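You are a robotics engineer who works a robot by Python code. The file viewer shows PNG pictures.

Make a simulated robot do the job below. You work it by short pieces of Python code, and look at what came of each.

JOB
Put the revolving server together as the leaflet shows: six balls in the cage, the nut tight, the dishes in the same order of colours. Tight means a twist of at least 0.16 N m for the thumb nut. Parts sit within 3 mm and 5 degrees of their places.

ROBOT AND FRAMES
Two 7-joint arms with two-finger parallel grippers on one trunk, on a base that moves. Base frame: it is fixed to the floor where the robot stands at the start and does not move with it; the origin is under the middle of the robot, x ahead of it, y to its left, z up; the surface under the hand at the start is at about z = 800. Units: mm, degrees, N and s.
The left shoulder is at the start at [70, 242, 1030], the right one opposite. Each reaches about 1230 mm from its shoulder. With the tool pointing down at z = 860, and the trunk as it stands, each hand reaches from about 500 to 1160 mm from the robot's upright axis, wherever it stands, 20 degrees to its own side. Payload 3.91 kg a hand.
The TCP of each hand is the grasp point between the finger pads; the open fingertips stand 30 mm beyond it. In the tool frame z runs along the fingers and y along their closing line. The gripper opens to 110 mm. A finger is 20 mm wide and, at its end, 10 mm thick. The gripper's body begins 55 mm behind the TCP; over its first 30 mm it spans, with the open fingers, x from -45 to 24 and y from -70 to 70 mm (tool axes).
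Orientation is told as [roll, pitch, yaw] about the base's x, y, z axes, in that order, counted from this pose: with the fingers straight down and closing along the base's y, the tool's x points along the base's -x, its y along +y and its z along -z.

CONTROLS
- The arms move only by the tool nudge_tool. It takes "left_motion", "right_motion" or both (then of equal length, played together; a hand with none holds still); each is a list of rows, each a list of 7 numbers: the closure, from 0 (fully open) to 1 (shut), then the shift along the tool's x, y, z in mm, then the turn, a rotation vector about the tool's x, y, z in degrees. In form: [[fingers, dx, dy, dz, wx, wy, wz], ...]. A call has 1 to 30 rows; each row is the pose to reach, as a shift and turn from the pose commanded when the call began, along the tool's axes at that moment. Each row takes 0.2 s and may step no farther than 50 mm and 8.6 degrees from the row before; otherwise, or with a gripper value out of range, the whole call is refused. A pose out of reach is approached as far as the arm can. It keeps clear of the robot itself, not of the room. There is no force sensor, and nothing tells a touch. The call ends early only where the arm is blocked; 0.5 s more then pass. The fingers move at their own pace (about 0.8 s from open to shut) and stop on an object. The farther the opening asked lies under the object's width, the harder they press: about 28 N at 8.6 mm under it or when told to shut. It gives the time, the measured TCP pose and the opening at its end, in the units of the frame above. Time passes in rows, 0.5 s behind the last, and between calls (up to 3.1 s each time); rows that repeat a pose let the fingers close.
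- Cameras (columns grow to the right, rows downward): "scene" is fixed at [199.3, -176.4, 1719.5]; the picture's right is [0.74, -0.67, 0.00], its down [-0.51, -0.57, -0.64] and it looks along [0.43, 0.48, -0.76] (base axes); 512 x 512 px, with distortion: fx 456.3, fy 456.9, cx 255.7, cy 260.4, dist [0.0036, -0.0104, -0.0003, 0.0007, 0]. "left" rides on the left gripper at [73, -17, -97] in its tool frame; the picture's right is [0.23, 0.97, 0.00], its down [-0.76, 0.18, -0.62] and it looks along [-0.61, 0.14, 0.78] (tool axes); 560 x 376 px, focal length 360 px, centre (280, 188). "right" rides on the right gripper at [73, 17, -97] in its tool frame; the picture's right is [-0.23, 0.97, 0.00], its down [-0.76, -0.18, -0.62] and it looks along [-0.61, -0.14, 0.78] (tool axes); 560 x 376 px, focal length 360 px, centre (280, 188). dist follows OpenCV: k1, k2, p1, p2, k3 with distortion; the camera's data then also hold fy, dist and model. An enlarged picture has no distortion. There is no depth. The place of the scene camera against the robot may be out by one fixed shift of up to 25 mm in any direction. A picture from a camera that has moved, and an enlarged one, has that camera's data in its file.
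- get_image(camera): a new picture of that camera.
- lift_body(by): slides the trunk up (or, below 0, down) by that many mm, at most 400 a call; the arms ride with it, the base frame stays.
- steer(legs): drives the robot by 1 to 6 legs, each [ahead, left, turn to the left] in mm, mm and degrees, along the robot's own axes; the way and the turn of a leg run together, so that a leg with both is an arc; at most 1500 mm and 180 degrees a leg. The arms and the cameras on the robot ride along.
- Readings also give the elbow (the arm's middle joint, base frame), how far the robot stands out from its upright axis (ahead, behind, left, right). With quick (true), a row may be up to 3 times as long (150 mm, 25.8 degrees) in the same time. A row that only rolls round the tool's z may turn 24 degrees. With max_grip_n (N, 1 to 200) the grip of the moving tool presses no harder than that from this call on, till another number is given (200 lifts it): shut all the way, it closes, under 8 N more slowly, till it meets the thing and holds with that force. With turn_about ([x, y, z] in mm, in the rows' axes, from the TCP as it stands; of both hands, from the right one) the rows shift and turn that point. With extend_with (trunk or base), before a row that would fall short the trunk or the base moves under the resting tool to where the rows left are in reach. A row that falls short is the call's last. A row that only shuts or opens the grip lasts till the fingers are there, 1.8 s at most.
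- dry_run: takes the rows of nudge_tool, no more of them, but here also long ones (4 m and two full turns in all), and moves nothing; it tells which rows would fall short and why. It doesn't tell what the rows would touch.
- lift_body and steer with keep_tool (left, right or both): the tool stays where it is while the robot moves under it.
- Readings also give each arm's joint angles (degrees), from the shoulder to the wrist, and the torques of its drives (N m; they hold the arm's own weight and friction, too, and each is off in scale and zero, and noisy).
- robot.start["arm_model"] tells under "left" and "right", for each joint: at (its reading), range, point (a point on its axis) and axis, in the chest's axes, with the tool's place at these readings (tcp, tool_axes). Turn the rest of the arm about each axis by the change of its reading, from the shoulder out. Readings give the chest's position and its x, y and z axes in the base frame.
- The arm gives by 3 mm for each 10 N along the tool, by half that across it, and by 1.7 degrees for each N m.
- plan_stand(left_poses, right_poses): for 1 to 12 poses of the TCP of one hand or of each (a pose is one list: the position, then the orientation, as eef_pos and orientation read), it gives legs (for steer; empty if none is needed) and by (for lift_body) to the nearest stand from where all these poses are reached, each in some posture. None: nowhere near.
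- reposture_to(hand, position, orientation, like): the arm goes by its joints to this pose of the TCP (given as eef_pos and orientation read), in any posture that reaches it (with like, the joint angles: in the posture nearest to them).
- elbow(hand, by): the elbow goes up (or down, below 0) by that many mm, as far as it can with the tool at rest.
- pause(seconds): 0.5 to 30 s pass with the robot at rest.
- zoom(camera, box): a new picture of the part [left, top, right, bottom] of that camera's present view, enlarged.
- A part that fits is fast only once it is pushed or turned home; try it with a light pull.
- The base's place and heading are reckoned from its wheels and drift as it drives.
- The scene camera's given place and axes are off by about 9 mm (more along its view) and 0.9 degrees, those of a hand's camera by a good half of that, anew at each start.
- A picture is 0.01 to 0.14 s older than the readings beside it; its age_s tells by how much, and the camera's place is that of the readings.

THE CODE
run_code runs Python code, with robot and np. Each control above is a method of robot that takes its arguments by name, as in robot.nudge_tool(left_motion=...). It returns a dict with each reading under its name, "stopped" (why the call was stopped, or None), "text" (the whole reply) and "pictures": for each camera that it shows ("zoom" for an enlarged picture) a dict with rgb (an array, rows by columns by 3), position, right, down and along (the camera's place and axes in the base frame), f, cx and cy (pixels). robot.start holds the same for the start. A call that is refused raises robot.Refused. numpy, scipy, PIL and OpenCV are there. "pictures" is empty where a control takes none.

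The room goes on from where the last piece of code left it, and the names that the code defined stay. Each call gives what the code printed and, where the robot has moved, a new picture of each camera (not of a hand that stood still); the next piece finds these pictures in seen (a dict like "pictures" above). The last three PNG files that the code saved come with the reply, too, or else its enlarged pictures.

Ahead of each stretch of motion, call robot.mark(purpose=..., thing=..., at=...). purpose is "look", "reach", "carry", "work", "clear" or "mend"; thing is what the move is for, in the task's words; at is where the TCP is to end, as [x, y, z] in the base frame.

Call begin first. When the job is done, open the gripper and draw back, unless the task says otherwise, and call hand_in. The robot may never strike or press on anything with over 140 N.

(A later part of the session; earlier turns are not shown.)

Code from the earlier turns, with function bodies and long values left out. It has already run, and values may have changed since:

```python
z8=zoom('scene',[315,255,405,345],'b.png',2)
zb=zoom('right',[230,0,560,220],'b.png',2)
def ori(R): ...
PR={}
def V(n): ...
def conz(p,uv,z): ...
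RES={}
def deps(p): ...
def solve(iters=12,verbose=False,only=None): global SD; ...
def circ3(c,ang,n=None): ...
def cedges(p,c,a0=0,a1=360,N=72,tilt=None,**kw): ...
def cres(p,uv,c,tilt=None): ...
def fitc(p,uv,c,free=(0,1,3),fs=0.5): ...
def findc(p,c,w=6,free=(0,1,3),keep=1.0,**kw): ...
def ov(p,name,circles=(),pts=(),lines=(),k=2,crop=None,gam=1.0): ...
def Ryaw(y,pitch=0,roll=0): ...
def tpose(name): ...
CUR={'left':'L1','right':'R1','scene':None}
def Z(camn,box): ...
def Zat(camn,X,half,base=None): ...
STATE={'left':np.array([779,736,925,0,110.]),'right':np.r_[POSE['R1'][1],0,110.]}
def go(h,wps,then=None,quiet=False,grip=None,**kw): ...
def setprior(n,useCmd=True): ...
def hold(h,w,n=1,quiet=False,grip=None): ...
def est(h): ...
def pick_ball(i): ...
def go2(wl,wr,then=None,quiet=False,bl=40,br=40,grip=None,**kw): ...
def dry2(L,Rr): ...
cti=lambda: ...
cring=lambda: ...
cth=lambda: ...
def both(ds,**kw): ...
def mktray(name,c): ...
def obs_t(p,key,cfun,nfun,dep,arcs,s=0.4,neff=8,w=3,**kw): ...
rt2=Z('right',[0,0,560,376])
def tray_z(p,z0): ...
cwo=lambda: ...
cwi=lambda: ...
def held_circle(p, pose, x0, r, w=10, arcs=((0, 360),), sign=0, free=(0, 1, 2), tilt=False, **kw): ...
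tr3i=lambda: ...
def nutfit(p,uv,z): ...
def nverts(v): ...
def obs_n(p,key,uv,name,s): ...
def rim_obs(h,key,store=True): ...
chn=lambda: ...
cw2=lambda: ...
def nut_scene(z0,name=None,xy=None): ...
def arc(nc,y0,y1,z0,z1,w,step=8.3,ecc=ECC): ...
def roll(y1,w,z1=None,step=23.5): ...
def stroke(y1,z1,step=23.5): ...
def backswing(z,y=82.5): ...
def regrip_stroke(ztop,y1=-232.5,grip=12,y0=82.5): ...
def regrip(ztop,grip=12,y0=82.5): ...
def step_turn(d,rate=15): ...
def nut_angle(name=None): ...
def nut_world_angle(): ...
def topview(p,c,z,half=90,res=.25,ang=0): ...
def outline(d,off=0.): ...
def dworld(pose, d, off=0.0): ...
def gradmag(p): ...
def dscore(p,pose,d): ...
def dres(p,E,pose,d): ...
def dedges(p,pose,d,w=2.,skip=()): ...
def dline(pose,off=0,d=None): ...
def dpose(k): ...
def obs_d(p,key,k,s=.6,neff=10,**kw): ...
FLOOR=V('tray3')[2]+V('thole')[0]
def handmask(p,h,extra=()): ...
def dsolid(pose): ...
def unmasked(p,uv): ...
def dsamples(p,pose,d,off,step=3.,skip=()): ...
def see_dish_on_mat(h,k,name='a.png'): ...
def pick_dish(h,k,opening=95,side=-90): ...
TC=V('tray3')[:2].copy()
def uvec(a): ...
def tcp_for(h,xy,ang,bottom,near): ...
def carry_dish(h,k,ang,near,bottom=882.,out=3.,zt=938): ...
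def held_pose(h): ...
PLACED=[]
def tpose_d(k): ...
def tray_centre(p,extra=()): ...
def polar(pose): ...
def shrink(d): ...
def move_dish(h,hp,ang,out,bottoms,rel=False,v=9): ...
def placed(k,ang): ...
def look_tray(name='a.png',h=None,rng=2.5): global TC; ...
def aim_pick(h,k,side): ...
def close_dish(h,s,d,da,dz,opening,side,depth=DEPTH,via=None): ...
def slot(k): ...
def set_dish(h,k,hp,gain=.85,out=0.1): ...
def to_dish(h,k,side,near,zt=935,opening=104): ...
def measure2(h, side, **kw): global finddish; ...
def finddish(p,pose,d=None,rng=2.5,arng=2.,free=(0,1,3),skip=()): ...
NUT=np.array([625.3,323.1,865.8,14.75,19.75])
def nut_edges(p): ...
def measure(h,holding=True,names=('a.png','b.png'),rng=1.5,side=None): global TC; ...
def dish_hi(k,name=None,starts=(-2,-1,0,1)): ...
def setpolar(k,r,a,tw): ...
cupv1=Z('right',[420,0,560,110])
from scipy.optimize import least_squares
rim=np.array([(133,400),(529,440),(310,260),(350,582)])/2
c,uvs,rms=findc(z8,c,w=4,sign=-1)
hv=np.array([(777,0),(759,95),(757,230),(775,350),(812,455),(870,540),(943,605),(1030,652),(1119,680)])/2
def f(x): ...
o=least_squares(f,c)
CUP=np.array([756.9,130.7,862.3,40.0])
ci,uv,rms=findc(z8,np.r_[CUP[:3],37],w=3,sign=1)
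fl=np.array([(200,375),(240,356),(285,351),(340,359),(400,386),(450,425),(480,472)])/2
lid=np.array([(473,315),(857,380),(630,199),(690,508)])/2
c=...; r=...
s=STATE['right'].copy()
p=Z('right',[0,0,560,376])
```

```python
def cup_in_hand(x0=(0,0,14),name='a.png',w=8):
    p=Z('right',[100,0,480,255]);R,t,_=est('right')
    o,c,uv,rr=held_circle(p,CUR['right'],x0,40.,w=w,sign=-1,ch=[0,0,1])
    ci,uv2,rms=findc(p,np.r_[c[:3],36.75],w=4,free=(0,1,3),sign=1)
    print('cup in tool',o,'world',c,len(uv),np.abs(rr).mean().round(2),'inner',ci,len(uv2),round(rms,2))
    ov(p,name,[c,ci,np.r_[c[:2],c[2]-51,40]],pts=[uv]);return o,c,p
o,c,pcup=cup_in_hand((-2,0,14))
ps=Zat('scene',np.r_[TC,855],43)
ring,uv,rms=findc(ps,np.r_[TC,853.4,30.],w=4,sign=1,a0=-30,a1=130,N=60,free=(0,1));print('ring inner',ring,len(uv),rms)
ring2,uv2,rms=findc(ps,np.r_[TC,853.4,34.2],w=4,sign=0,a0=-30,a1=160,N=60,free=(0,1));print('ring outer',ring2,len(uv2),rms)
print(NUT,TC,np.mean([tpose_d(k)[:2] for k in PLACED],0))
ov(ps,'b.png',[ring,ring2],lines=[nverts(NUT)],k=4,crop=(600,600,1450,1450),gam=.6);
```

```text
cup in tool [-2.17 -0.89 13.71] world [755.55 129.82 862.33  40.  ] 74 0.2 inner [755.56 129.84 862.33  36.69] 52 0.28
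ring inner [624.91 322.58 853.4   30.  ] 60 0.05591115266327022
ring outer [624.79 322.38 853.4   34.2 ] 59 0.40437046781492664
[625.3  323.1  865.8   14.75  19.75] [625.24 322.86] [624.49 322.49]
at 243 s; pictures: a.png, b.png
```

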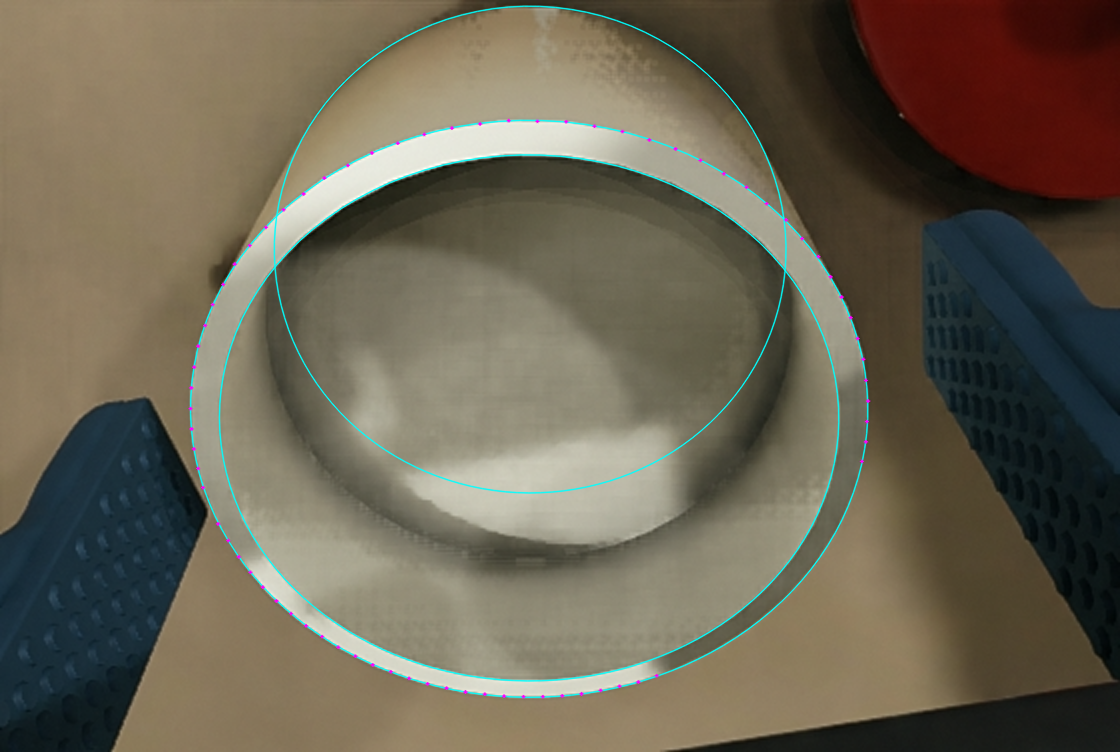

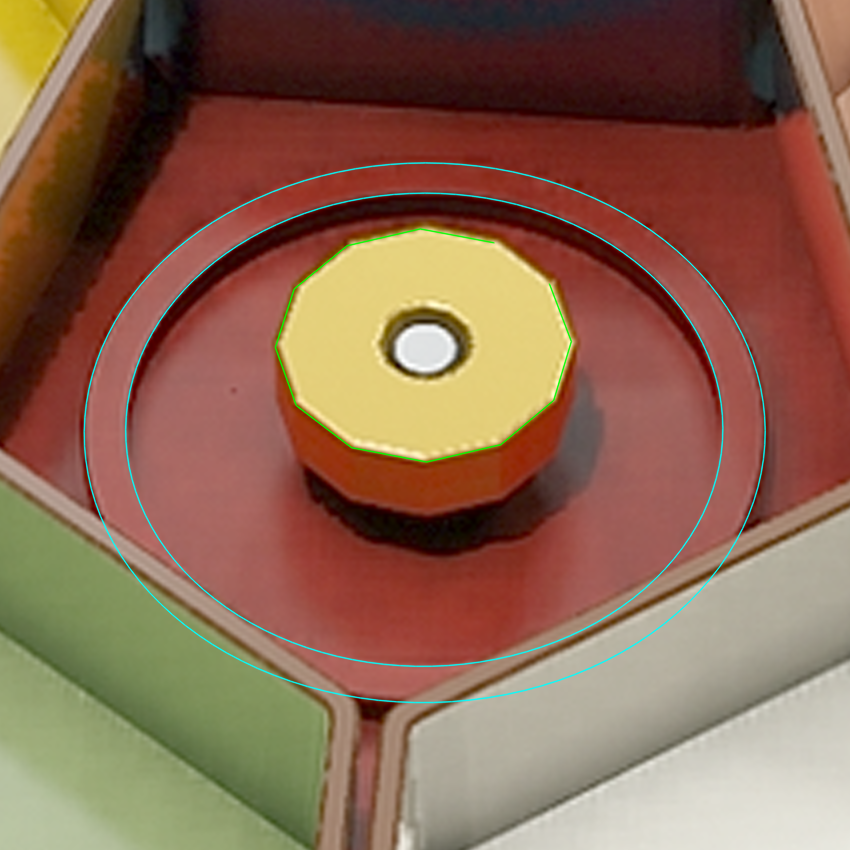

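```python
RC=np.array([624.95,322.65])
robot.mark(purpose='reach',thing='cup',at=[757,130.7,876.3])
hold('right',73);setprior(CUR['right'])
OC,c,pcup=cup_in_hand((-2,0,13.7),w=5)
```

```text
R112 cam [756.9  131.44 877.04] [  -0.06   -0.1  -125.37] read [756.0, 131.7, 875.9] [0.1, 0.0, -125.3] cmd [757.  131.5 875.3] [   0.    0. -125.] w 77.3 
   q [98.9, 36.5, -96.8, 104.2, -83.8, 86.5, 12.4] tq [52.16, -6.81, 21.1, -1.75, 0.4, -0.86, 0.23]
cup in tool [-2.02 -0.11 13.59] world [755.46 129.93 862.3   40.  ] 72 0.28 inner [755.48 129.91 862.3   36.7 ] 48 0.33
at 244 s; pictures: scene, right, a.png
```

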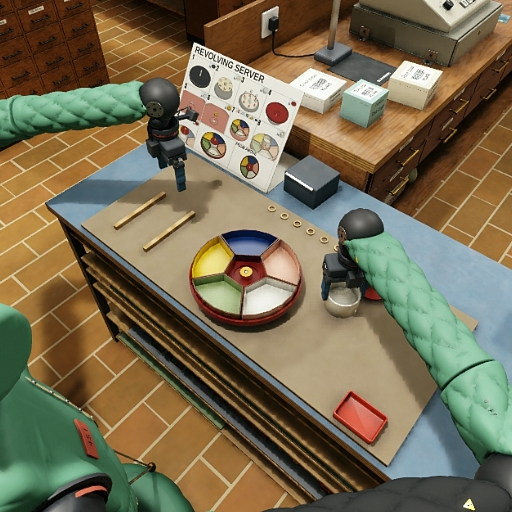

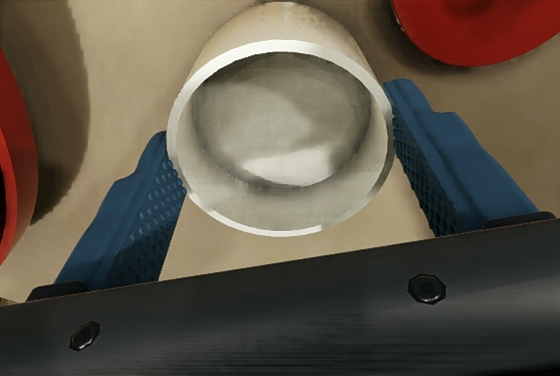

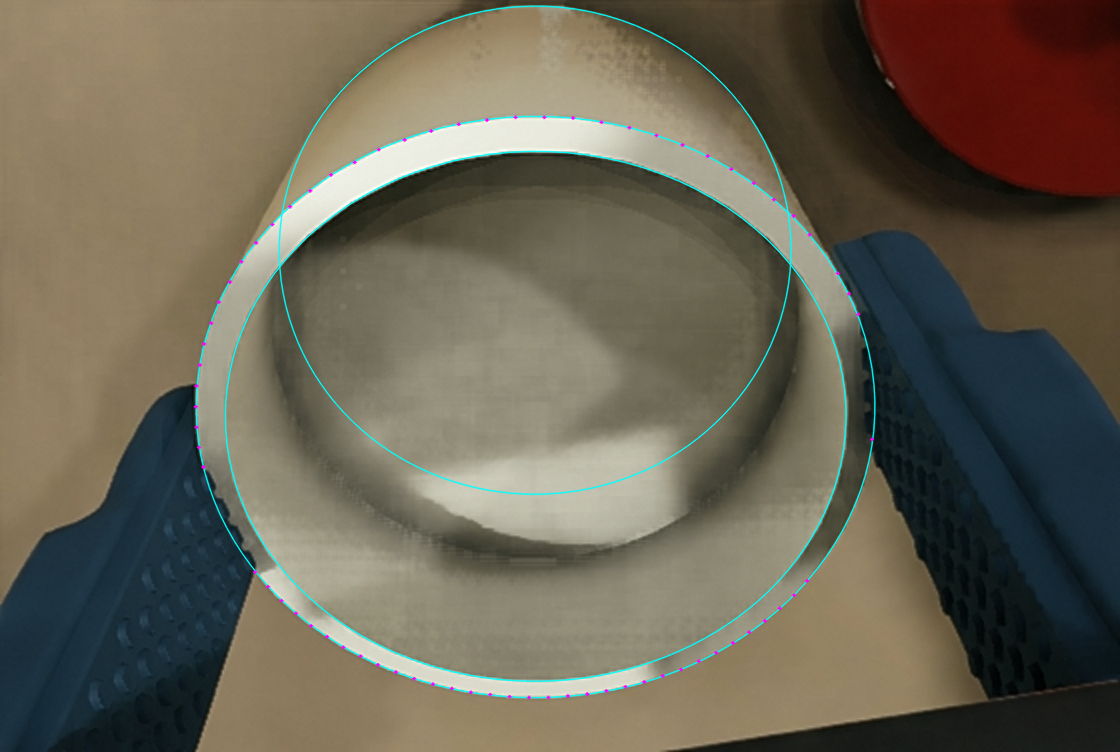

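```python
s=STATE['right'].copy();yaw=-125;xy=RC-(Ryaw(yaw)@OC)[:2];CH=50.9
robot.mark(purpose='carry',thing='cup',at=[*xy,FLOOR+CH+OC[2]])
zt=882+CH+OC[2]-1
go('right',[[s[0],s[1],zt+14,yaw,73],[*xy,zt+16,yaw,73],[*xy,zt,yaw,73]],blend=[30,16],v=40,acc=11);setprior(CUR['right'])
o,c,pcup=cup_in_hand(OC,w=5,name='c.png')
ph=Z('right',[0,0,560,376]);ps=Zat('scene',np.r_[TC,900],43)
L=[dline(tpose_d(k)) for k in PLACED];cb=np.r_[c[:2],c[2]-CH,40]
ov(ph,'a.png',[c,cb],lines=L);ov(ps,'b.png',[c,cb],lines=L);
```

```text
R113 cam [626.55 323.16 945.76] [  -0.07   -0.11 -125.29] read [627.5, 324.6, 945.9] [0.0, 0.1, -125.3] cmd [626.2  324.25 945.49] [   0.    0. -125.] w 77.3 
   q [103.8, 20.4, -92.7, 110.1, -77.6, 87.4, 34.3] tq [50.57, -4.91, 20.96, -3.78, 0.45, -0.87, 0.38]
cup in tool [-2.01 -0.13 13.58] world [625.34 322.5  932.08  40.  ] 59 0.39 inner [625.39 322.47 932.08  36.69] 55 0.31
at 246 s; pictures: scene, right, c.png, a.png, b.png
```

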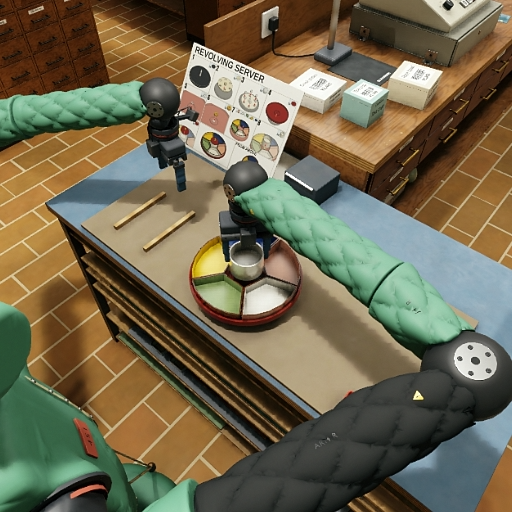

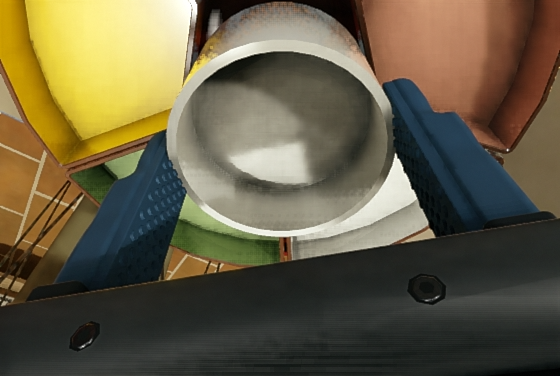

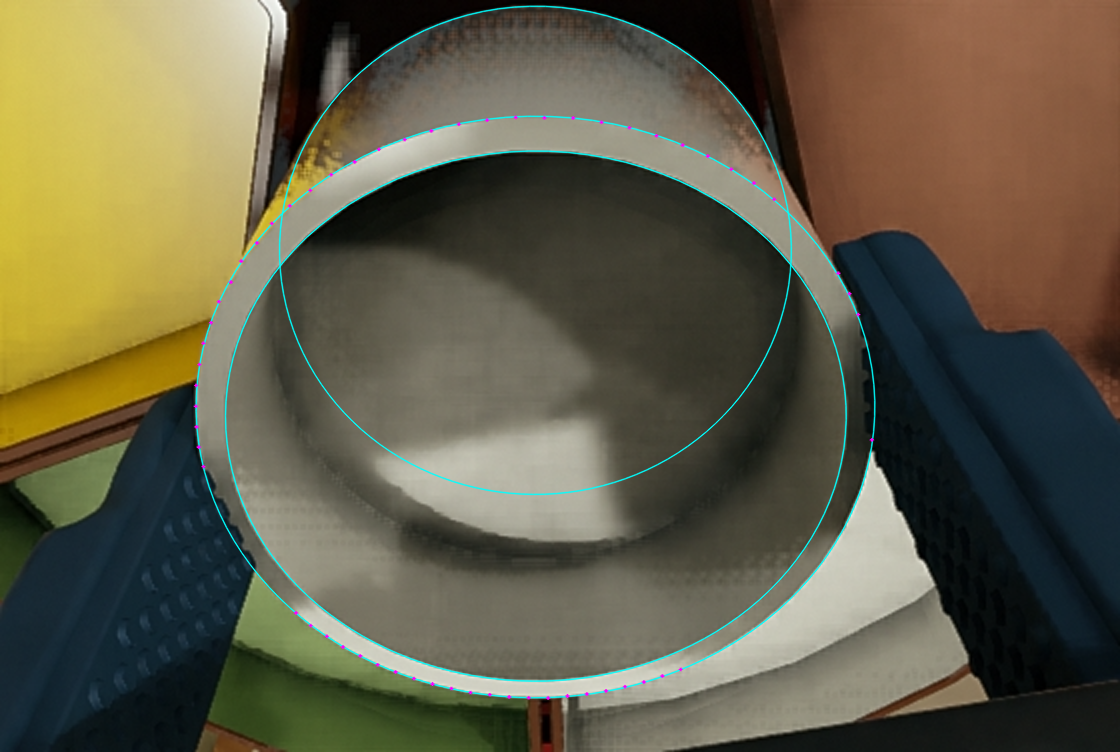

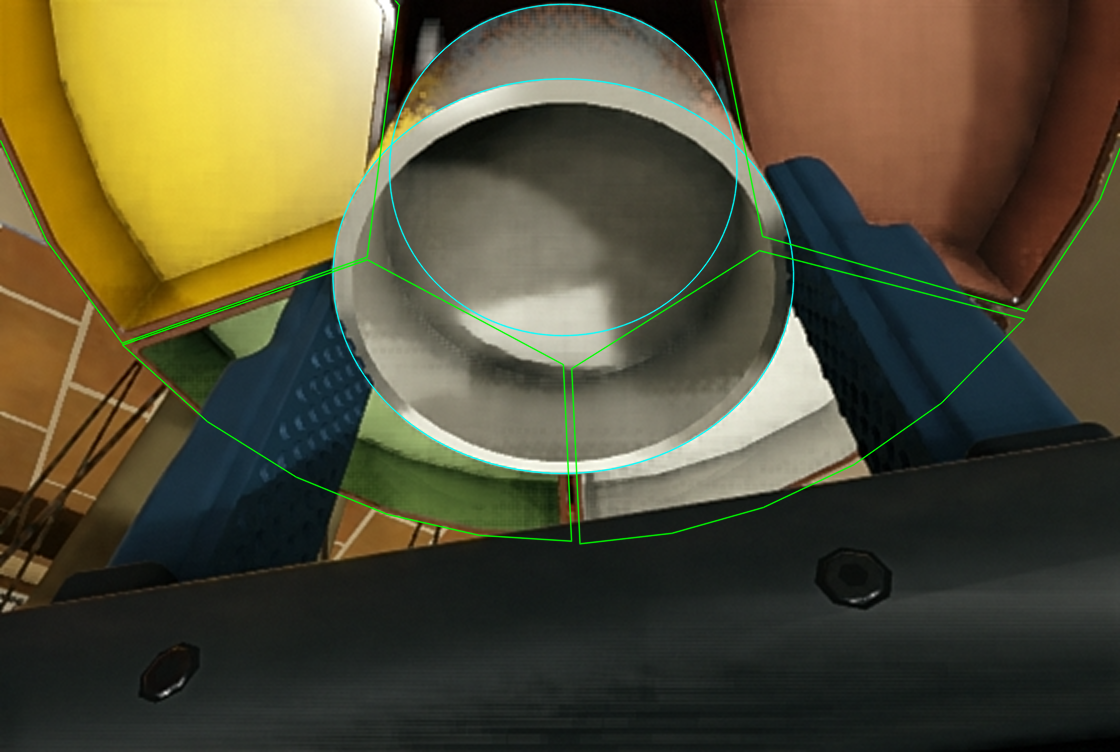

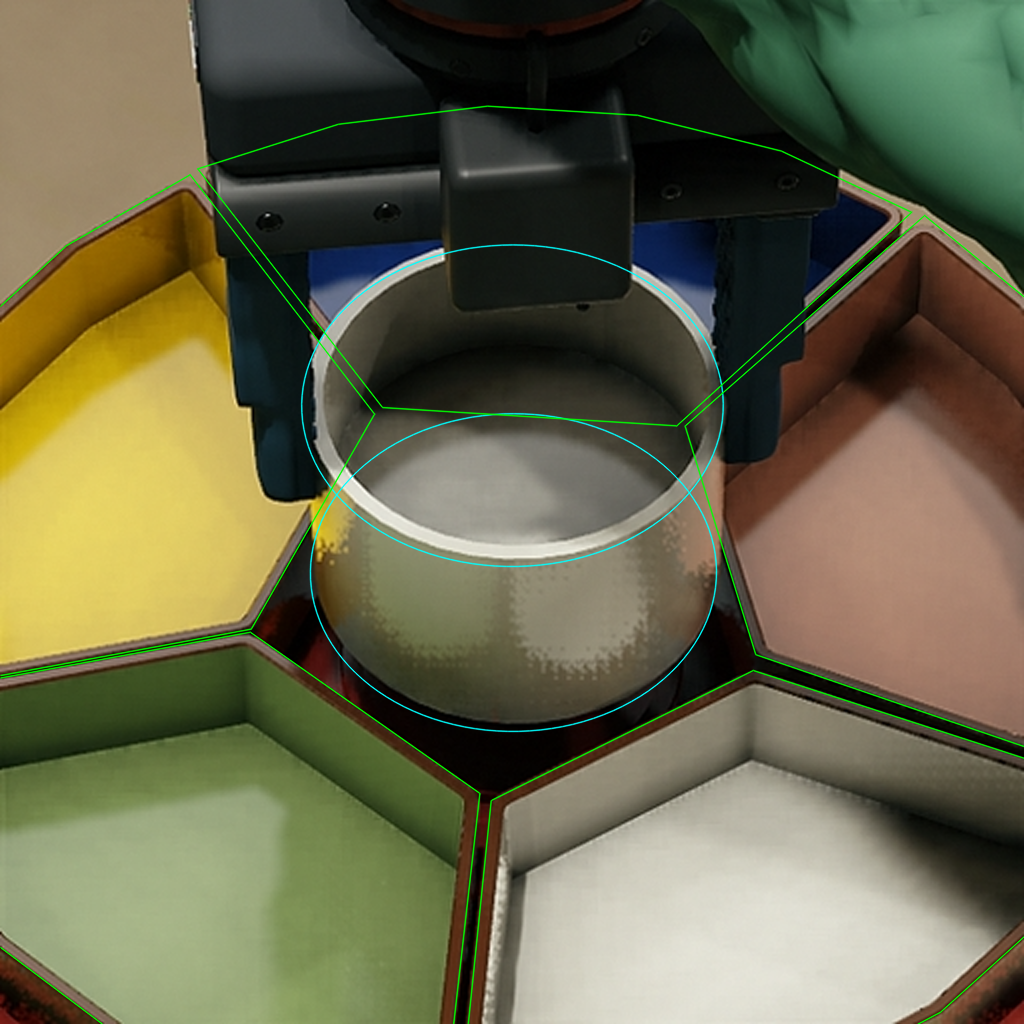

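```python
def cyl(c,h):
    a=np.linspace(0,2*np.pi,36,endpoint=False);return np.vstack([circ3(c,a),circ3(np.r_[c[:2],c[2]-h,c[3]],a)])
def measure_round(off,r,h,fit_scene,names=('a.png','b.png'),extra=(),hz=None):
    n=CUR['right'];setprior(n);keys=[];free=[n]
    def cf(): R,t,_=tpose(n);return np.r_[t+R@off,r]
    ph=Z('right',[0,0,560,376]);ps=Zat('scene',np.r_[TC,872],66);pz=Zat('scene',np.r_[TC,900],43)
    ex=[cyl(cf()+[0,0,1,2],h+2)]+list(extra)
    ph['mask']=handmask(ph,'right',ex);ps['mask']=handmask(ps,'right',ex);pz['mask']=handmask(pz,'right')
    for k in PLACED:
        PR['t_'+k][1][:]=V('t_'+k);PR['t_'+k][2][:]=[.7,.7,.6];free.append('t_'+k)
        for p,nm in((ps,'s'),(ph,'h')):
            if len(dsamples(p,tpose_d(k),V('dish'),0)[0])<14: continue
            pose,E,a,b=finddish(p,tpose_d(k),rng=.6 if nm=='s' else 1.5,arng=.4 if nm=='s' else .8)
            ok=a>20 and a>.6*b and (nm=='h' or np.linalg.norm(pose[:2]-tpose_d(k)[:2])<1.3)
            if ok:
                sg=(.5 if nm=='s' else .8)*np.sqrt(max(1,b/8));key=f'm_{k}_{nm}';keys.append(key)
                RES[key]=(deps(p)+['t_'+k],(lambda p=p,E=E,k=k,sg=sg:dres(p,E,tpose_d(k),V('dish'))/sg))
            print(' ',k,nm,(pose-tpose_d(k))[[0,1,3]],a,b,ok)
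    uv,dz,rr=fit_scene(pz,cf())
    sg=.5*np.sqrt(max(1,len(uv)/8));RES['m_round']=(deps(pz)+[n],lambda:cres(pz,uv,cf()+[0,0,dz,rr-r])/sg);keys.append('m_round')
    solve(6,only=free)
    print({k:round(float(np.sqrt((RES[k][1]()**2).sum())),1) for k in keys})
    for k in keys: del RES[k]
    c=cf();cb=np.r_[c[:2],c[2]-h,r];L=[dline(tpose_d(k)) for k in PLACED]
    ov(ph,names[0],[c,cb],lines=L);ov(pz,names[1],[c,cb],lines=L,pts=[uv]);R,t,_=tpose(n)
    print('centre',c,'off target',c[:2]-RC,'bottom',round(c[2]-h,2),'tool',t,ori(R));return c
def cup_scene(pz,c):
    for ww in(7,3,2.5):
        uv=np.vstack([cedges(pz,c,a0=a,a1=b,N=int((b-a)/3),w=ww,sign=-1,ch=[1,1,1]) for a,b in((170,285),(-15,10),(80,110))]);c,rr=fitc(pz,uv,c,(0,1))
    print(' scene rim',c,(np.abs(rr)<.8).sum(),len(rr));return uv[np.abs(rr)<.8],0,40.
c=measure_round(OC,40.,CH,cup_scene)
```

```text
white s [-0.11 -0.01 -0.24] 207 215 True
  salmon s [ 0.2  -0.52  0.  ] 130 140 True
  salmon h [-1.61  0.07 -0.98] 36 37 True
  yellow s [-0.77 -0.31  0.47] 110 134 True
  yellow h [0.02 0.46 0.08] 71 77 True
  green s [-0.03 -0.1  -0.06] 200 215 True
  green h [-1.04  0.01 -0.23] 44 47 True
 scene rim [627.13 323.34 932.07  40.  ] 56 56
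{'m_white_s': 2.4, 'm_salmon_s': 3.1, 'm_salmon_h': 1.5, 'm_yellow_s': 4.4, 'm_yellow_h': 2.9, 'm_green_s': 3.1, 'm_green_h': 2.5, 'm_round': 1.2}
centre [626.49 322.47 933.31  40.  ] off target [ 1.54 -0.18] bottom 882.41 tool [627.74 324.07 946.9 ] [   0.05   -0.02 -125.23]
at 246 s; pictures: a.png, b.png
```

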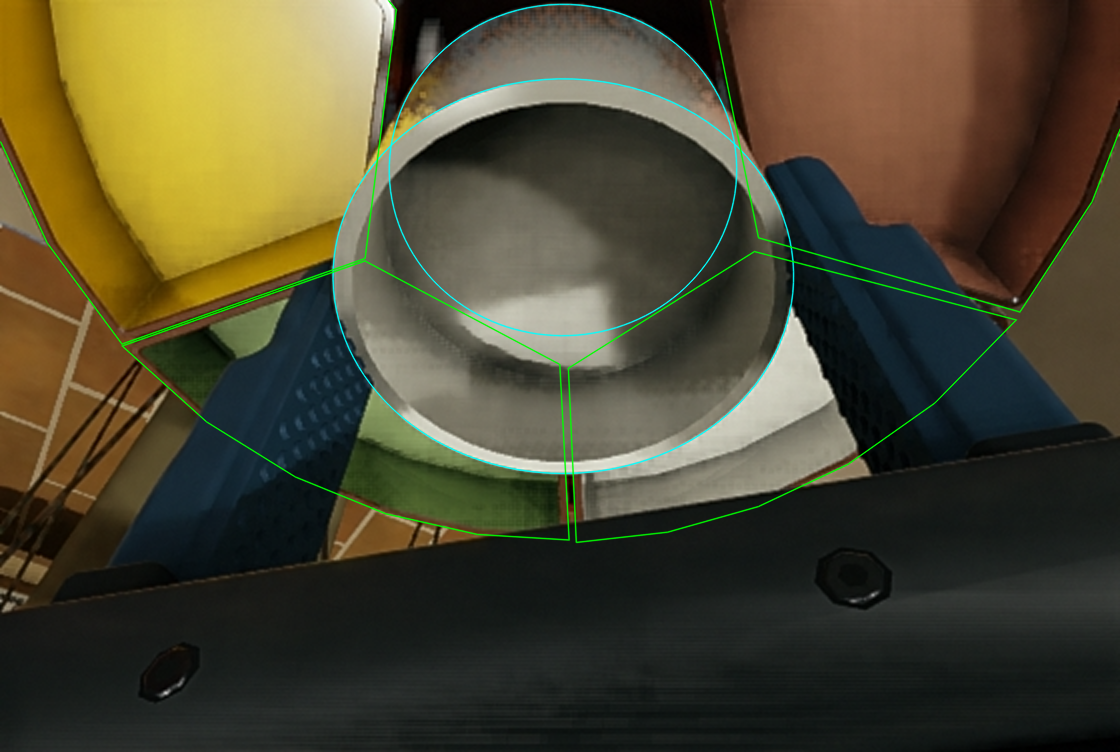

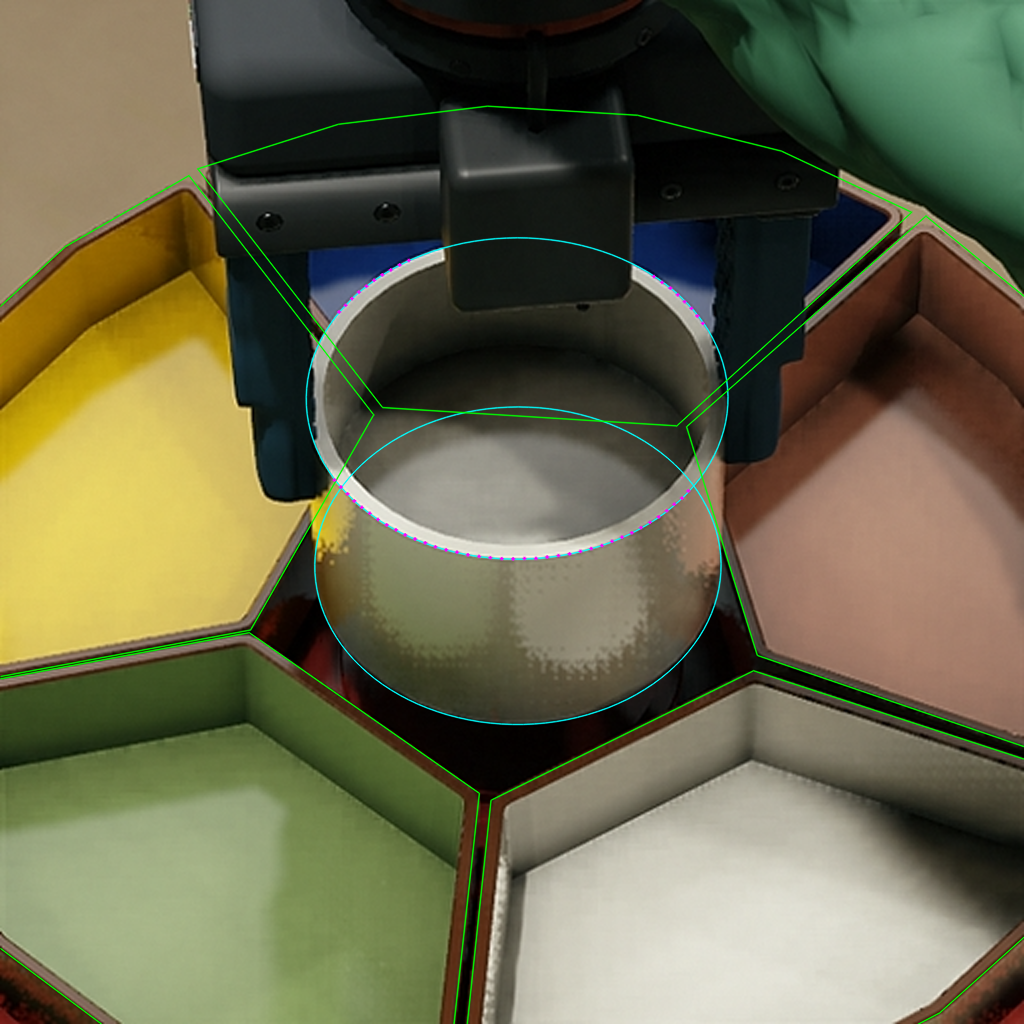

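```python
s=STATE['right'].copy();dz=s[2]-(c[2]-CH);d=np.array([-1.1,0.1])
robot.mark(purpose='carry',thing='cup',at=[*(s[:2]+d),FLOOR+CH+OC[2]])
go('right',[np.r_[s[:2]+d,b+dz,s[3:]] for b in(879,856)],blend=1.5,v=10,acc=5,vend=3);setprior(CUR['right'])
o,c,pcup=cup_in_hand(OC,w=4,name=None)
c=measure_round(OC,40.,CH,cup_scene)
```

```text
R114 cam [624.75 323.12 920.34] [  -0.08   -0.17 -125.32] read [625.7, 324.6, 920.9] [0.1, 0.1, -125.3] cmd [625.1  324.35 919.08] [   0.    0. -125.] w 77.3 
   q [102.6, 20.4, -94.3, 110.9, -79.4, 85.7, 34.9] tq [51.24, -2.69, 20.4, -2.97, 0.41, -0.81, 0.37]
cup in tool [-2.01 -0.1  13.56] world [623.91 322.51 906.29  40.  ] 58 0.34 inner [623.96 322.5  906.29  36.68] 56 0.3
  white s [-0.04 -0.09 -0.07] 169 180 True
  salmon s [-0.61  0.12  0.89] 115 135 True
  yellow s [0.13 0.07 0.03] 97 121 True
  yellow h [ 1.58  0.41 -0.1 ] 54 55 True
  green s [ 0.11 -0.03 -0.22] 169 183 True
  green h [ 0.1  -0.08 -0.74] 33 34 True
 scene rim [624.9  323.46 906.26  40.  ] 56 56
{'m_white_s': 2.5, 'm_salmon_s': 4.0, 'm_yellow_s': 4.1, 'm_yellow_h': 2.5, 'm_green_s': 3.2, 'm_green_h': 2.3, 'm_round': 0.9}
centre [624.23 322.63 907.53  40.  ] off target [-0.72 -0.02] bottom 856.63 tool [625.48 324.23 921.11] [   0.04   -0.04 -125.23]
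at 248 s; pictures: scene, right, a.png, b.png
```

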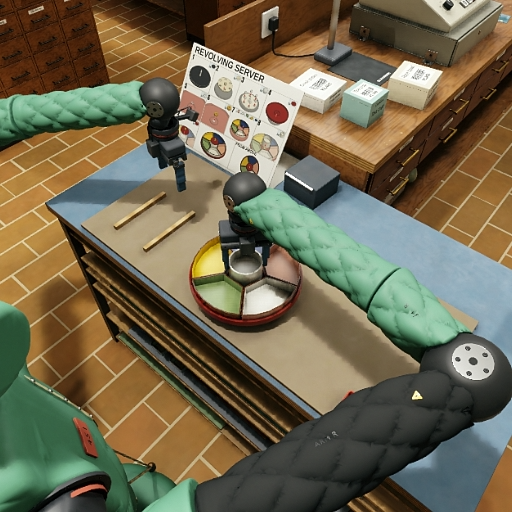

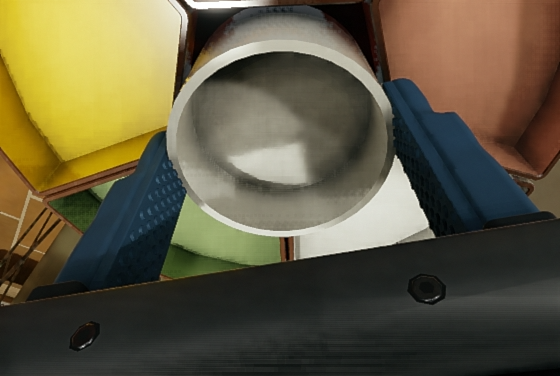

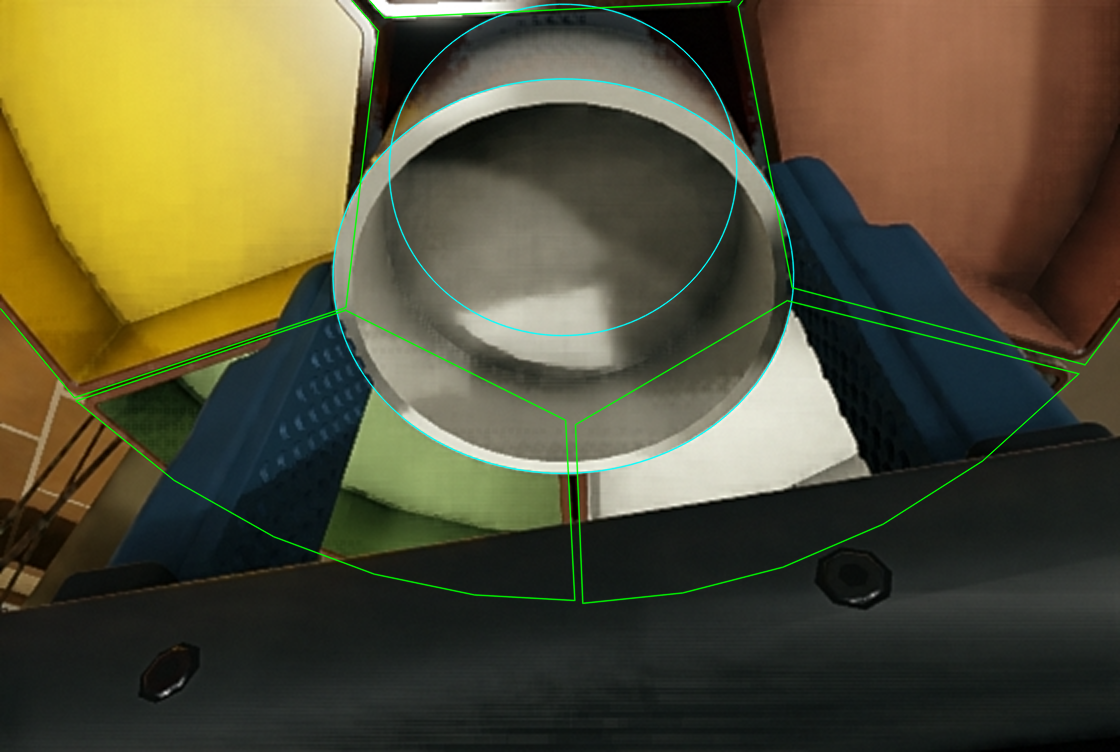

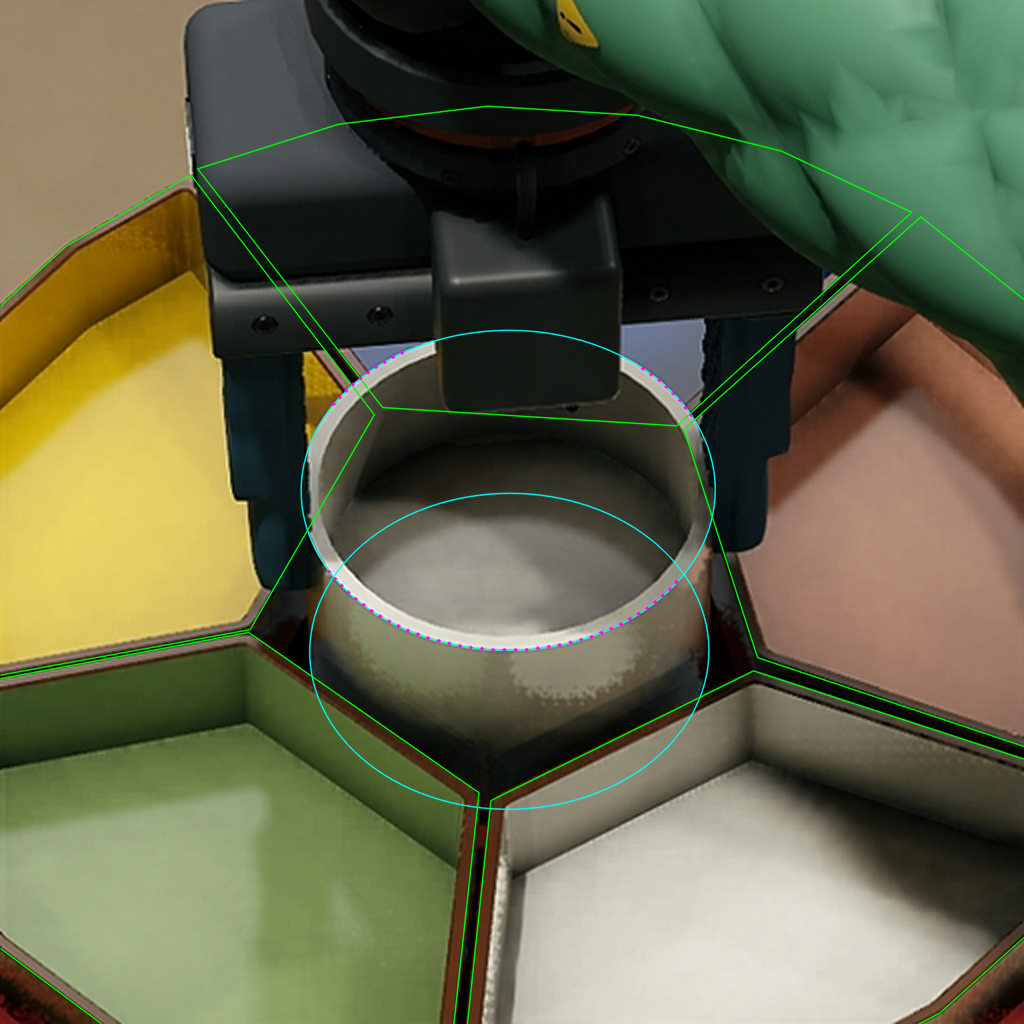

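```python
s=STATE['right'].copy();dz=s[2]-(c[2]-CH);d=np.array([0.4,0.0])
robot.mark(purpose='carry',thing='cup',at=[*(s[:2]+d),FLOOR+CH+OC[2]])
go('right',[np.r_[s[:2]+d,b+dz,s[3:]] for b in(855.5,FLOOR-.6)],blend=.5,v=4,acc=3,vend=2);setprior(CUR['right'])
o,c,pcup=cup_in_hand(OC,w=4,name=None)
c=measure_round(o,40.,CH,cup_scene)
```

```text
R115 cam [625.28 324.34 914.99] [  -0.07   -0.06 -125.2 ] read [625.6, 325.3, 914.4] [0.1, 0.1, -125.3] cmd [625.5  324.35 911.65] [   0.    0. -125.] w 77.3 
   q [102.2, 20.4, -94.6, 111.0, -79.9, 85.5, 35.0] tq [47.77, -4.59, 18.02, -2.35, 0.65, -0.73, 0.23]
cup in tool [-2.   -0.08 13.53] world [624.25 323.   899.64  40.  ] 58 0.33 inner [624.3  323.   899.64  36.67] 56 0.32
  white s [-0.29 -0.03 -0.04] 165 178 True
  salmon s [ 0.25 -0.38 -0.49] 100 122 True
  yellow s [-0.74 -0.32  0.48] 100 118 True
  yellow h [ 1.01  0.41 -1.16] 44 48 True
  green s [-0.16 -0.09 -0.32] 167 181 True
  green h [ 2.    0.13 -0.02] 31 33 True
 scene rim [625.26 324.29 899.64  40.  ] 56 56
{'m_white_s': 2.7, 'm_salmon_s': 3.7, 'm_yellow_s': 4.6, 'm_yellow_h': 4.7, 'm_green_s': 2.9, 'm_green_h': 1.8, 'm_round': 1.4}
centre [624.31 323.02 901.52  40.  ] off target [-0.64  0.37] bottom 850.62 tool [625.52 324.62 915.05] [   0.07   -0.01 -125.12]
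at 249 s; pictures: scene, right, a.png, b.png
```

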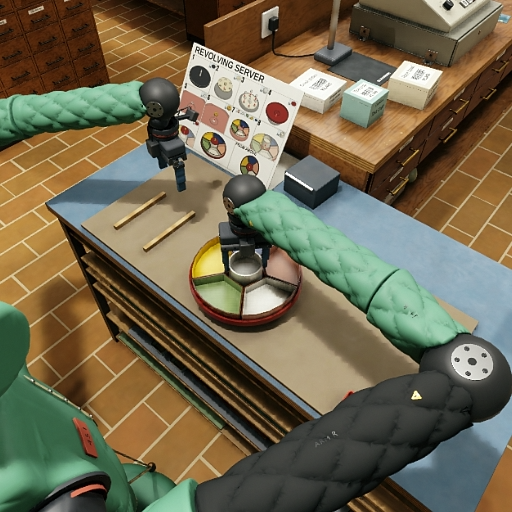

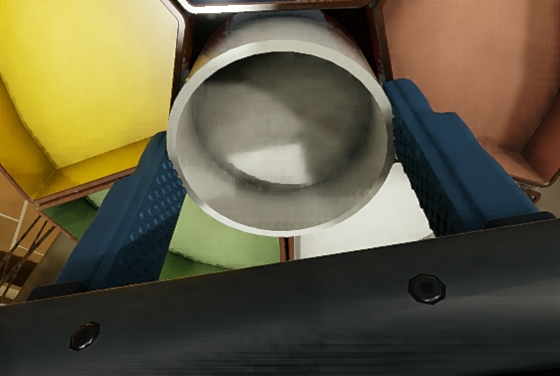

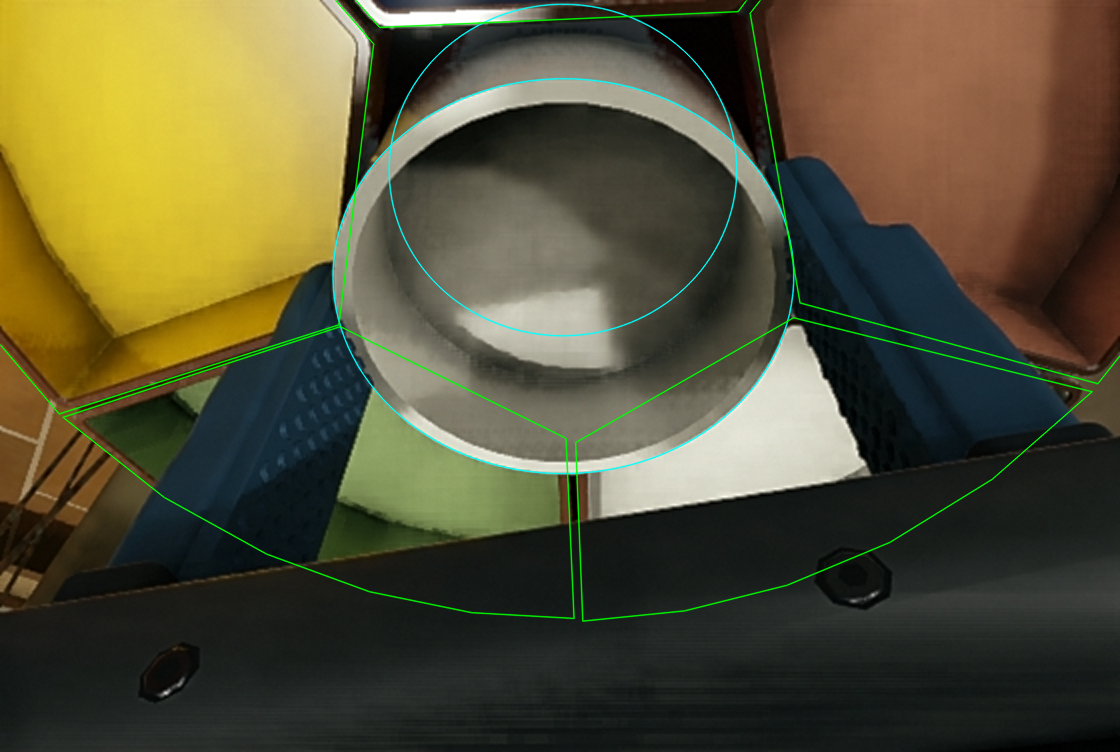

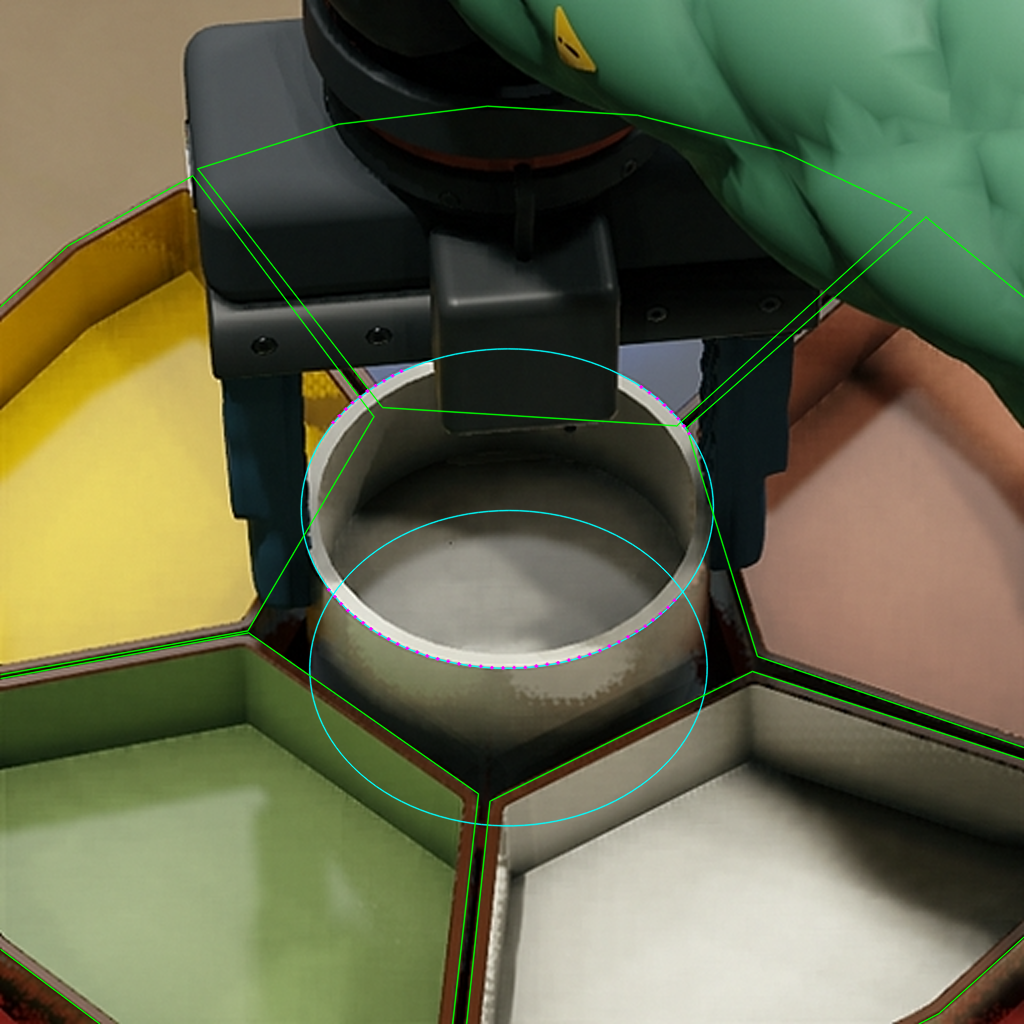

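```python
CUPT=c.copy()
RED_=[1,-.5,-.5]
l0=np.array([852.3,109.5,820.5,40.8])
uv1=np.vstack([cedges(z8,l0,a0=a,a1=b,N=30,w=5,sign=-1,ch=RED_) for a,b in((-80,-10),(30,120))])
uv2=np.vstack([cedges(zb,l0,a0=a,a1=b,N=30,w=4,sign=-1,ch=RED_) for a,b in((60,300),)])
def f(x): return np.r_[cres(z8,uv1,x)/2,cres(zb,uv2,x)]
o=least_squares(f,l0,loss='cauchy',f_scale=.5);LID=o.x;print(LID)
kt=np.array([(1100+607)/5,(430+297)/5])
for z in(836,838,840,842,844): print(z,conz(z8,kt,z))
ov(z8,'a.png',[LID],pts=[uv1,kt],k=5,crop=(1100,430,2250,1400),gam=.7);ov(zb,'b.png',[LID],pts=[uv2],k=3,crop=(800,250,1400,750));
```

```text
[853.7  110.23 818.24  41.42]
836 [[856.29 111.69 836.  ]]
838 [[854.77 111.03 838.  ]]
840 [[853.25 110.37 840.  ]]
842 [[851.73 109.71 842.  ]]
844 [[850.21 109.05 844.  ]]
at 249 s; pictures: a.png, b.png
```

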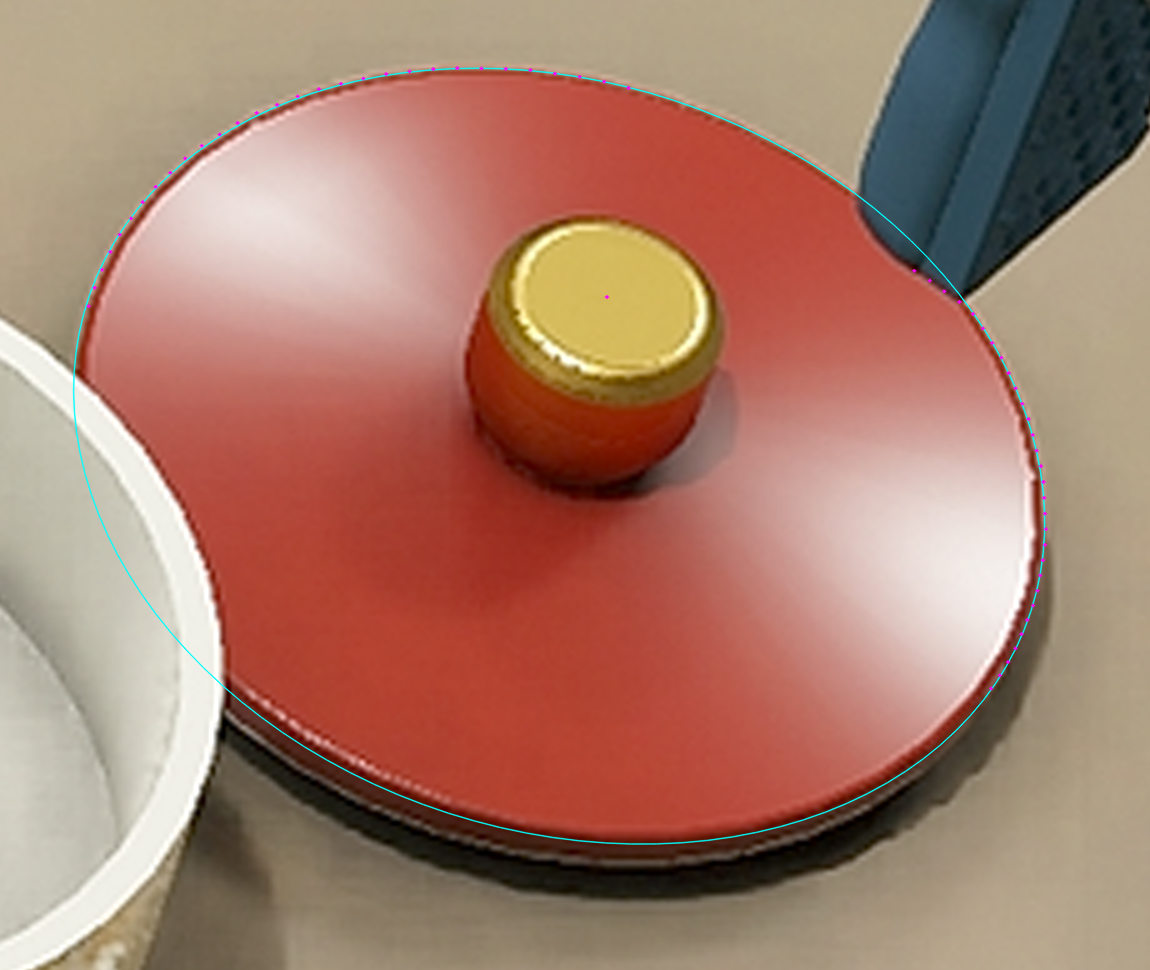

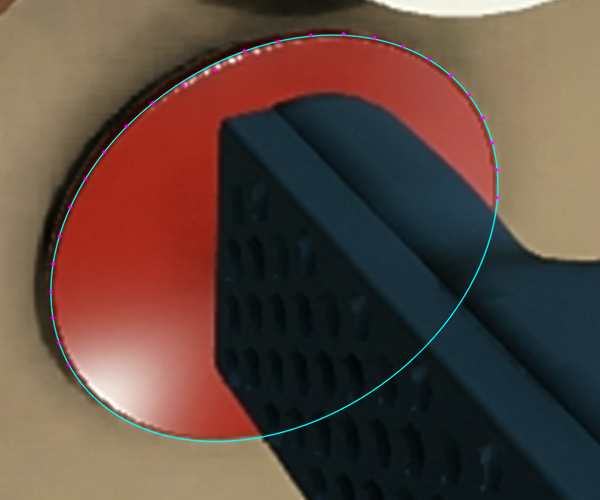

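```python
s=STATE['right'].copy();CUPON=True
robot.mark(purpose='clear',thing='cup',at=[s[0],s[1],965])
hold('right',90,quiet=True)
robot.mark(purpose='reach',thing='lid',at=[853,110,858])
go('right',[[s[0],s[1],972,s[3],91],[s[0]+60,s[1]-56,968,s[3],88],[852.5,110.5,935,-125,48],[852.5,110.5,881,-125,44]],blend=[22,40,35],v=42,vend=8);setprior(CUR['right'])
ph=Z('right',[100,0,480,255]);ov(ph,'a.png',[LID,np.r_[LID[:2],840,10.3]])
ps=Zat('scene',np.r_[TC,900],43);ov(ps,'b.png',[CUPT]);
pl=Zat('scene',np.r_[LID[:2],835],30);ov(pl,'c.png',[LID,np.r_[LID[:2],840,10.3]]);
```

```text
R117 cam [851.88 109.28 881.77] [  -0.1    -0.42 -125.2 ] read [851.6, 111.3, 883.2] [0.0, -0.3, -125.3] cmd [852.5 110.5 881. ] [   0.    0. -125.] w 44.2 
   q [98.3, 32.9, -97.0, 90.1, -83.4, 87.6, 1.8] tq [55.71, -5.37, 21.26, -1.51, 0.56, -0.78, 0.3]
at 253 s; pictures: scene, right, a.png, b.png, c.png
```

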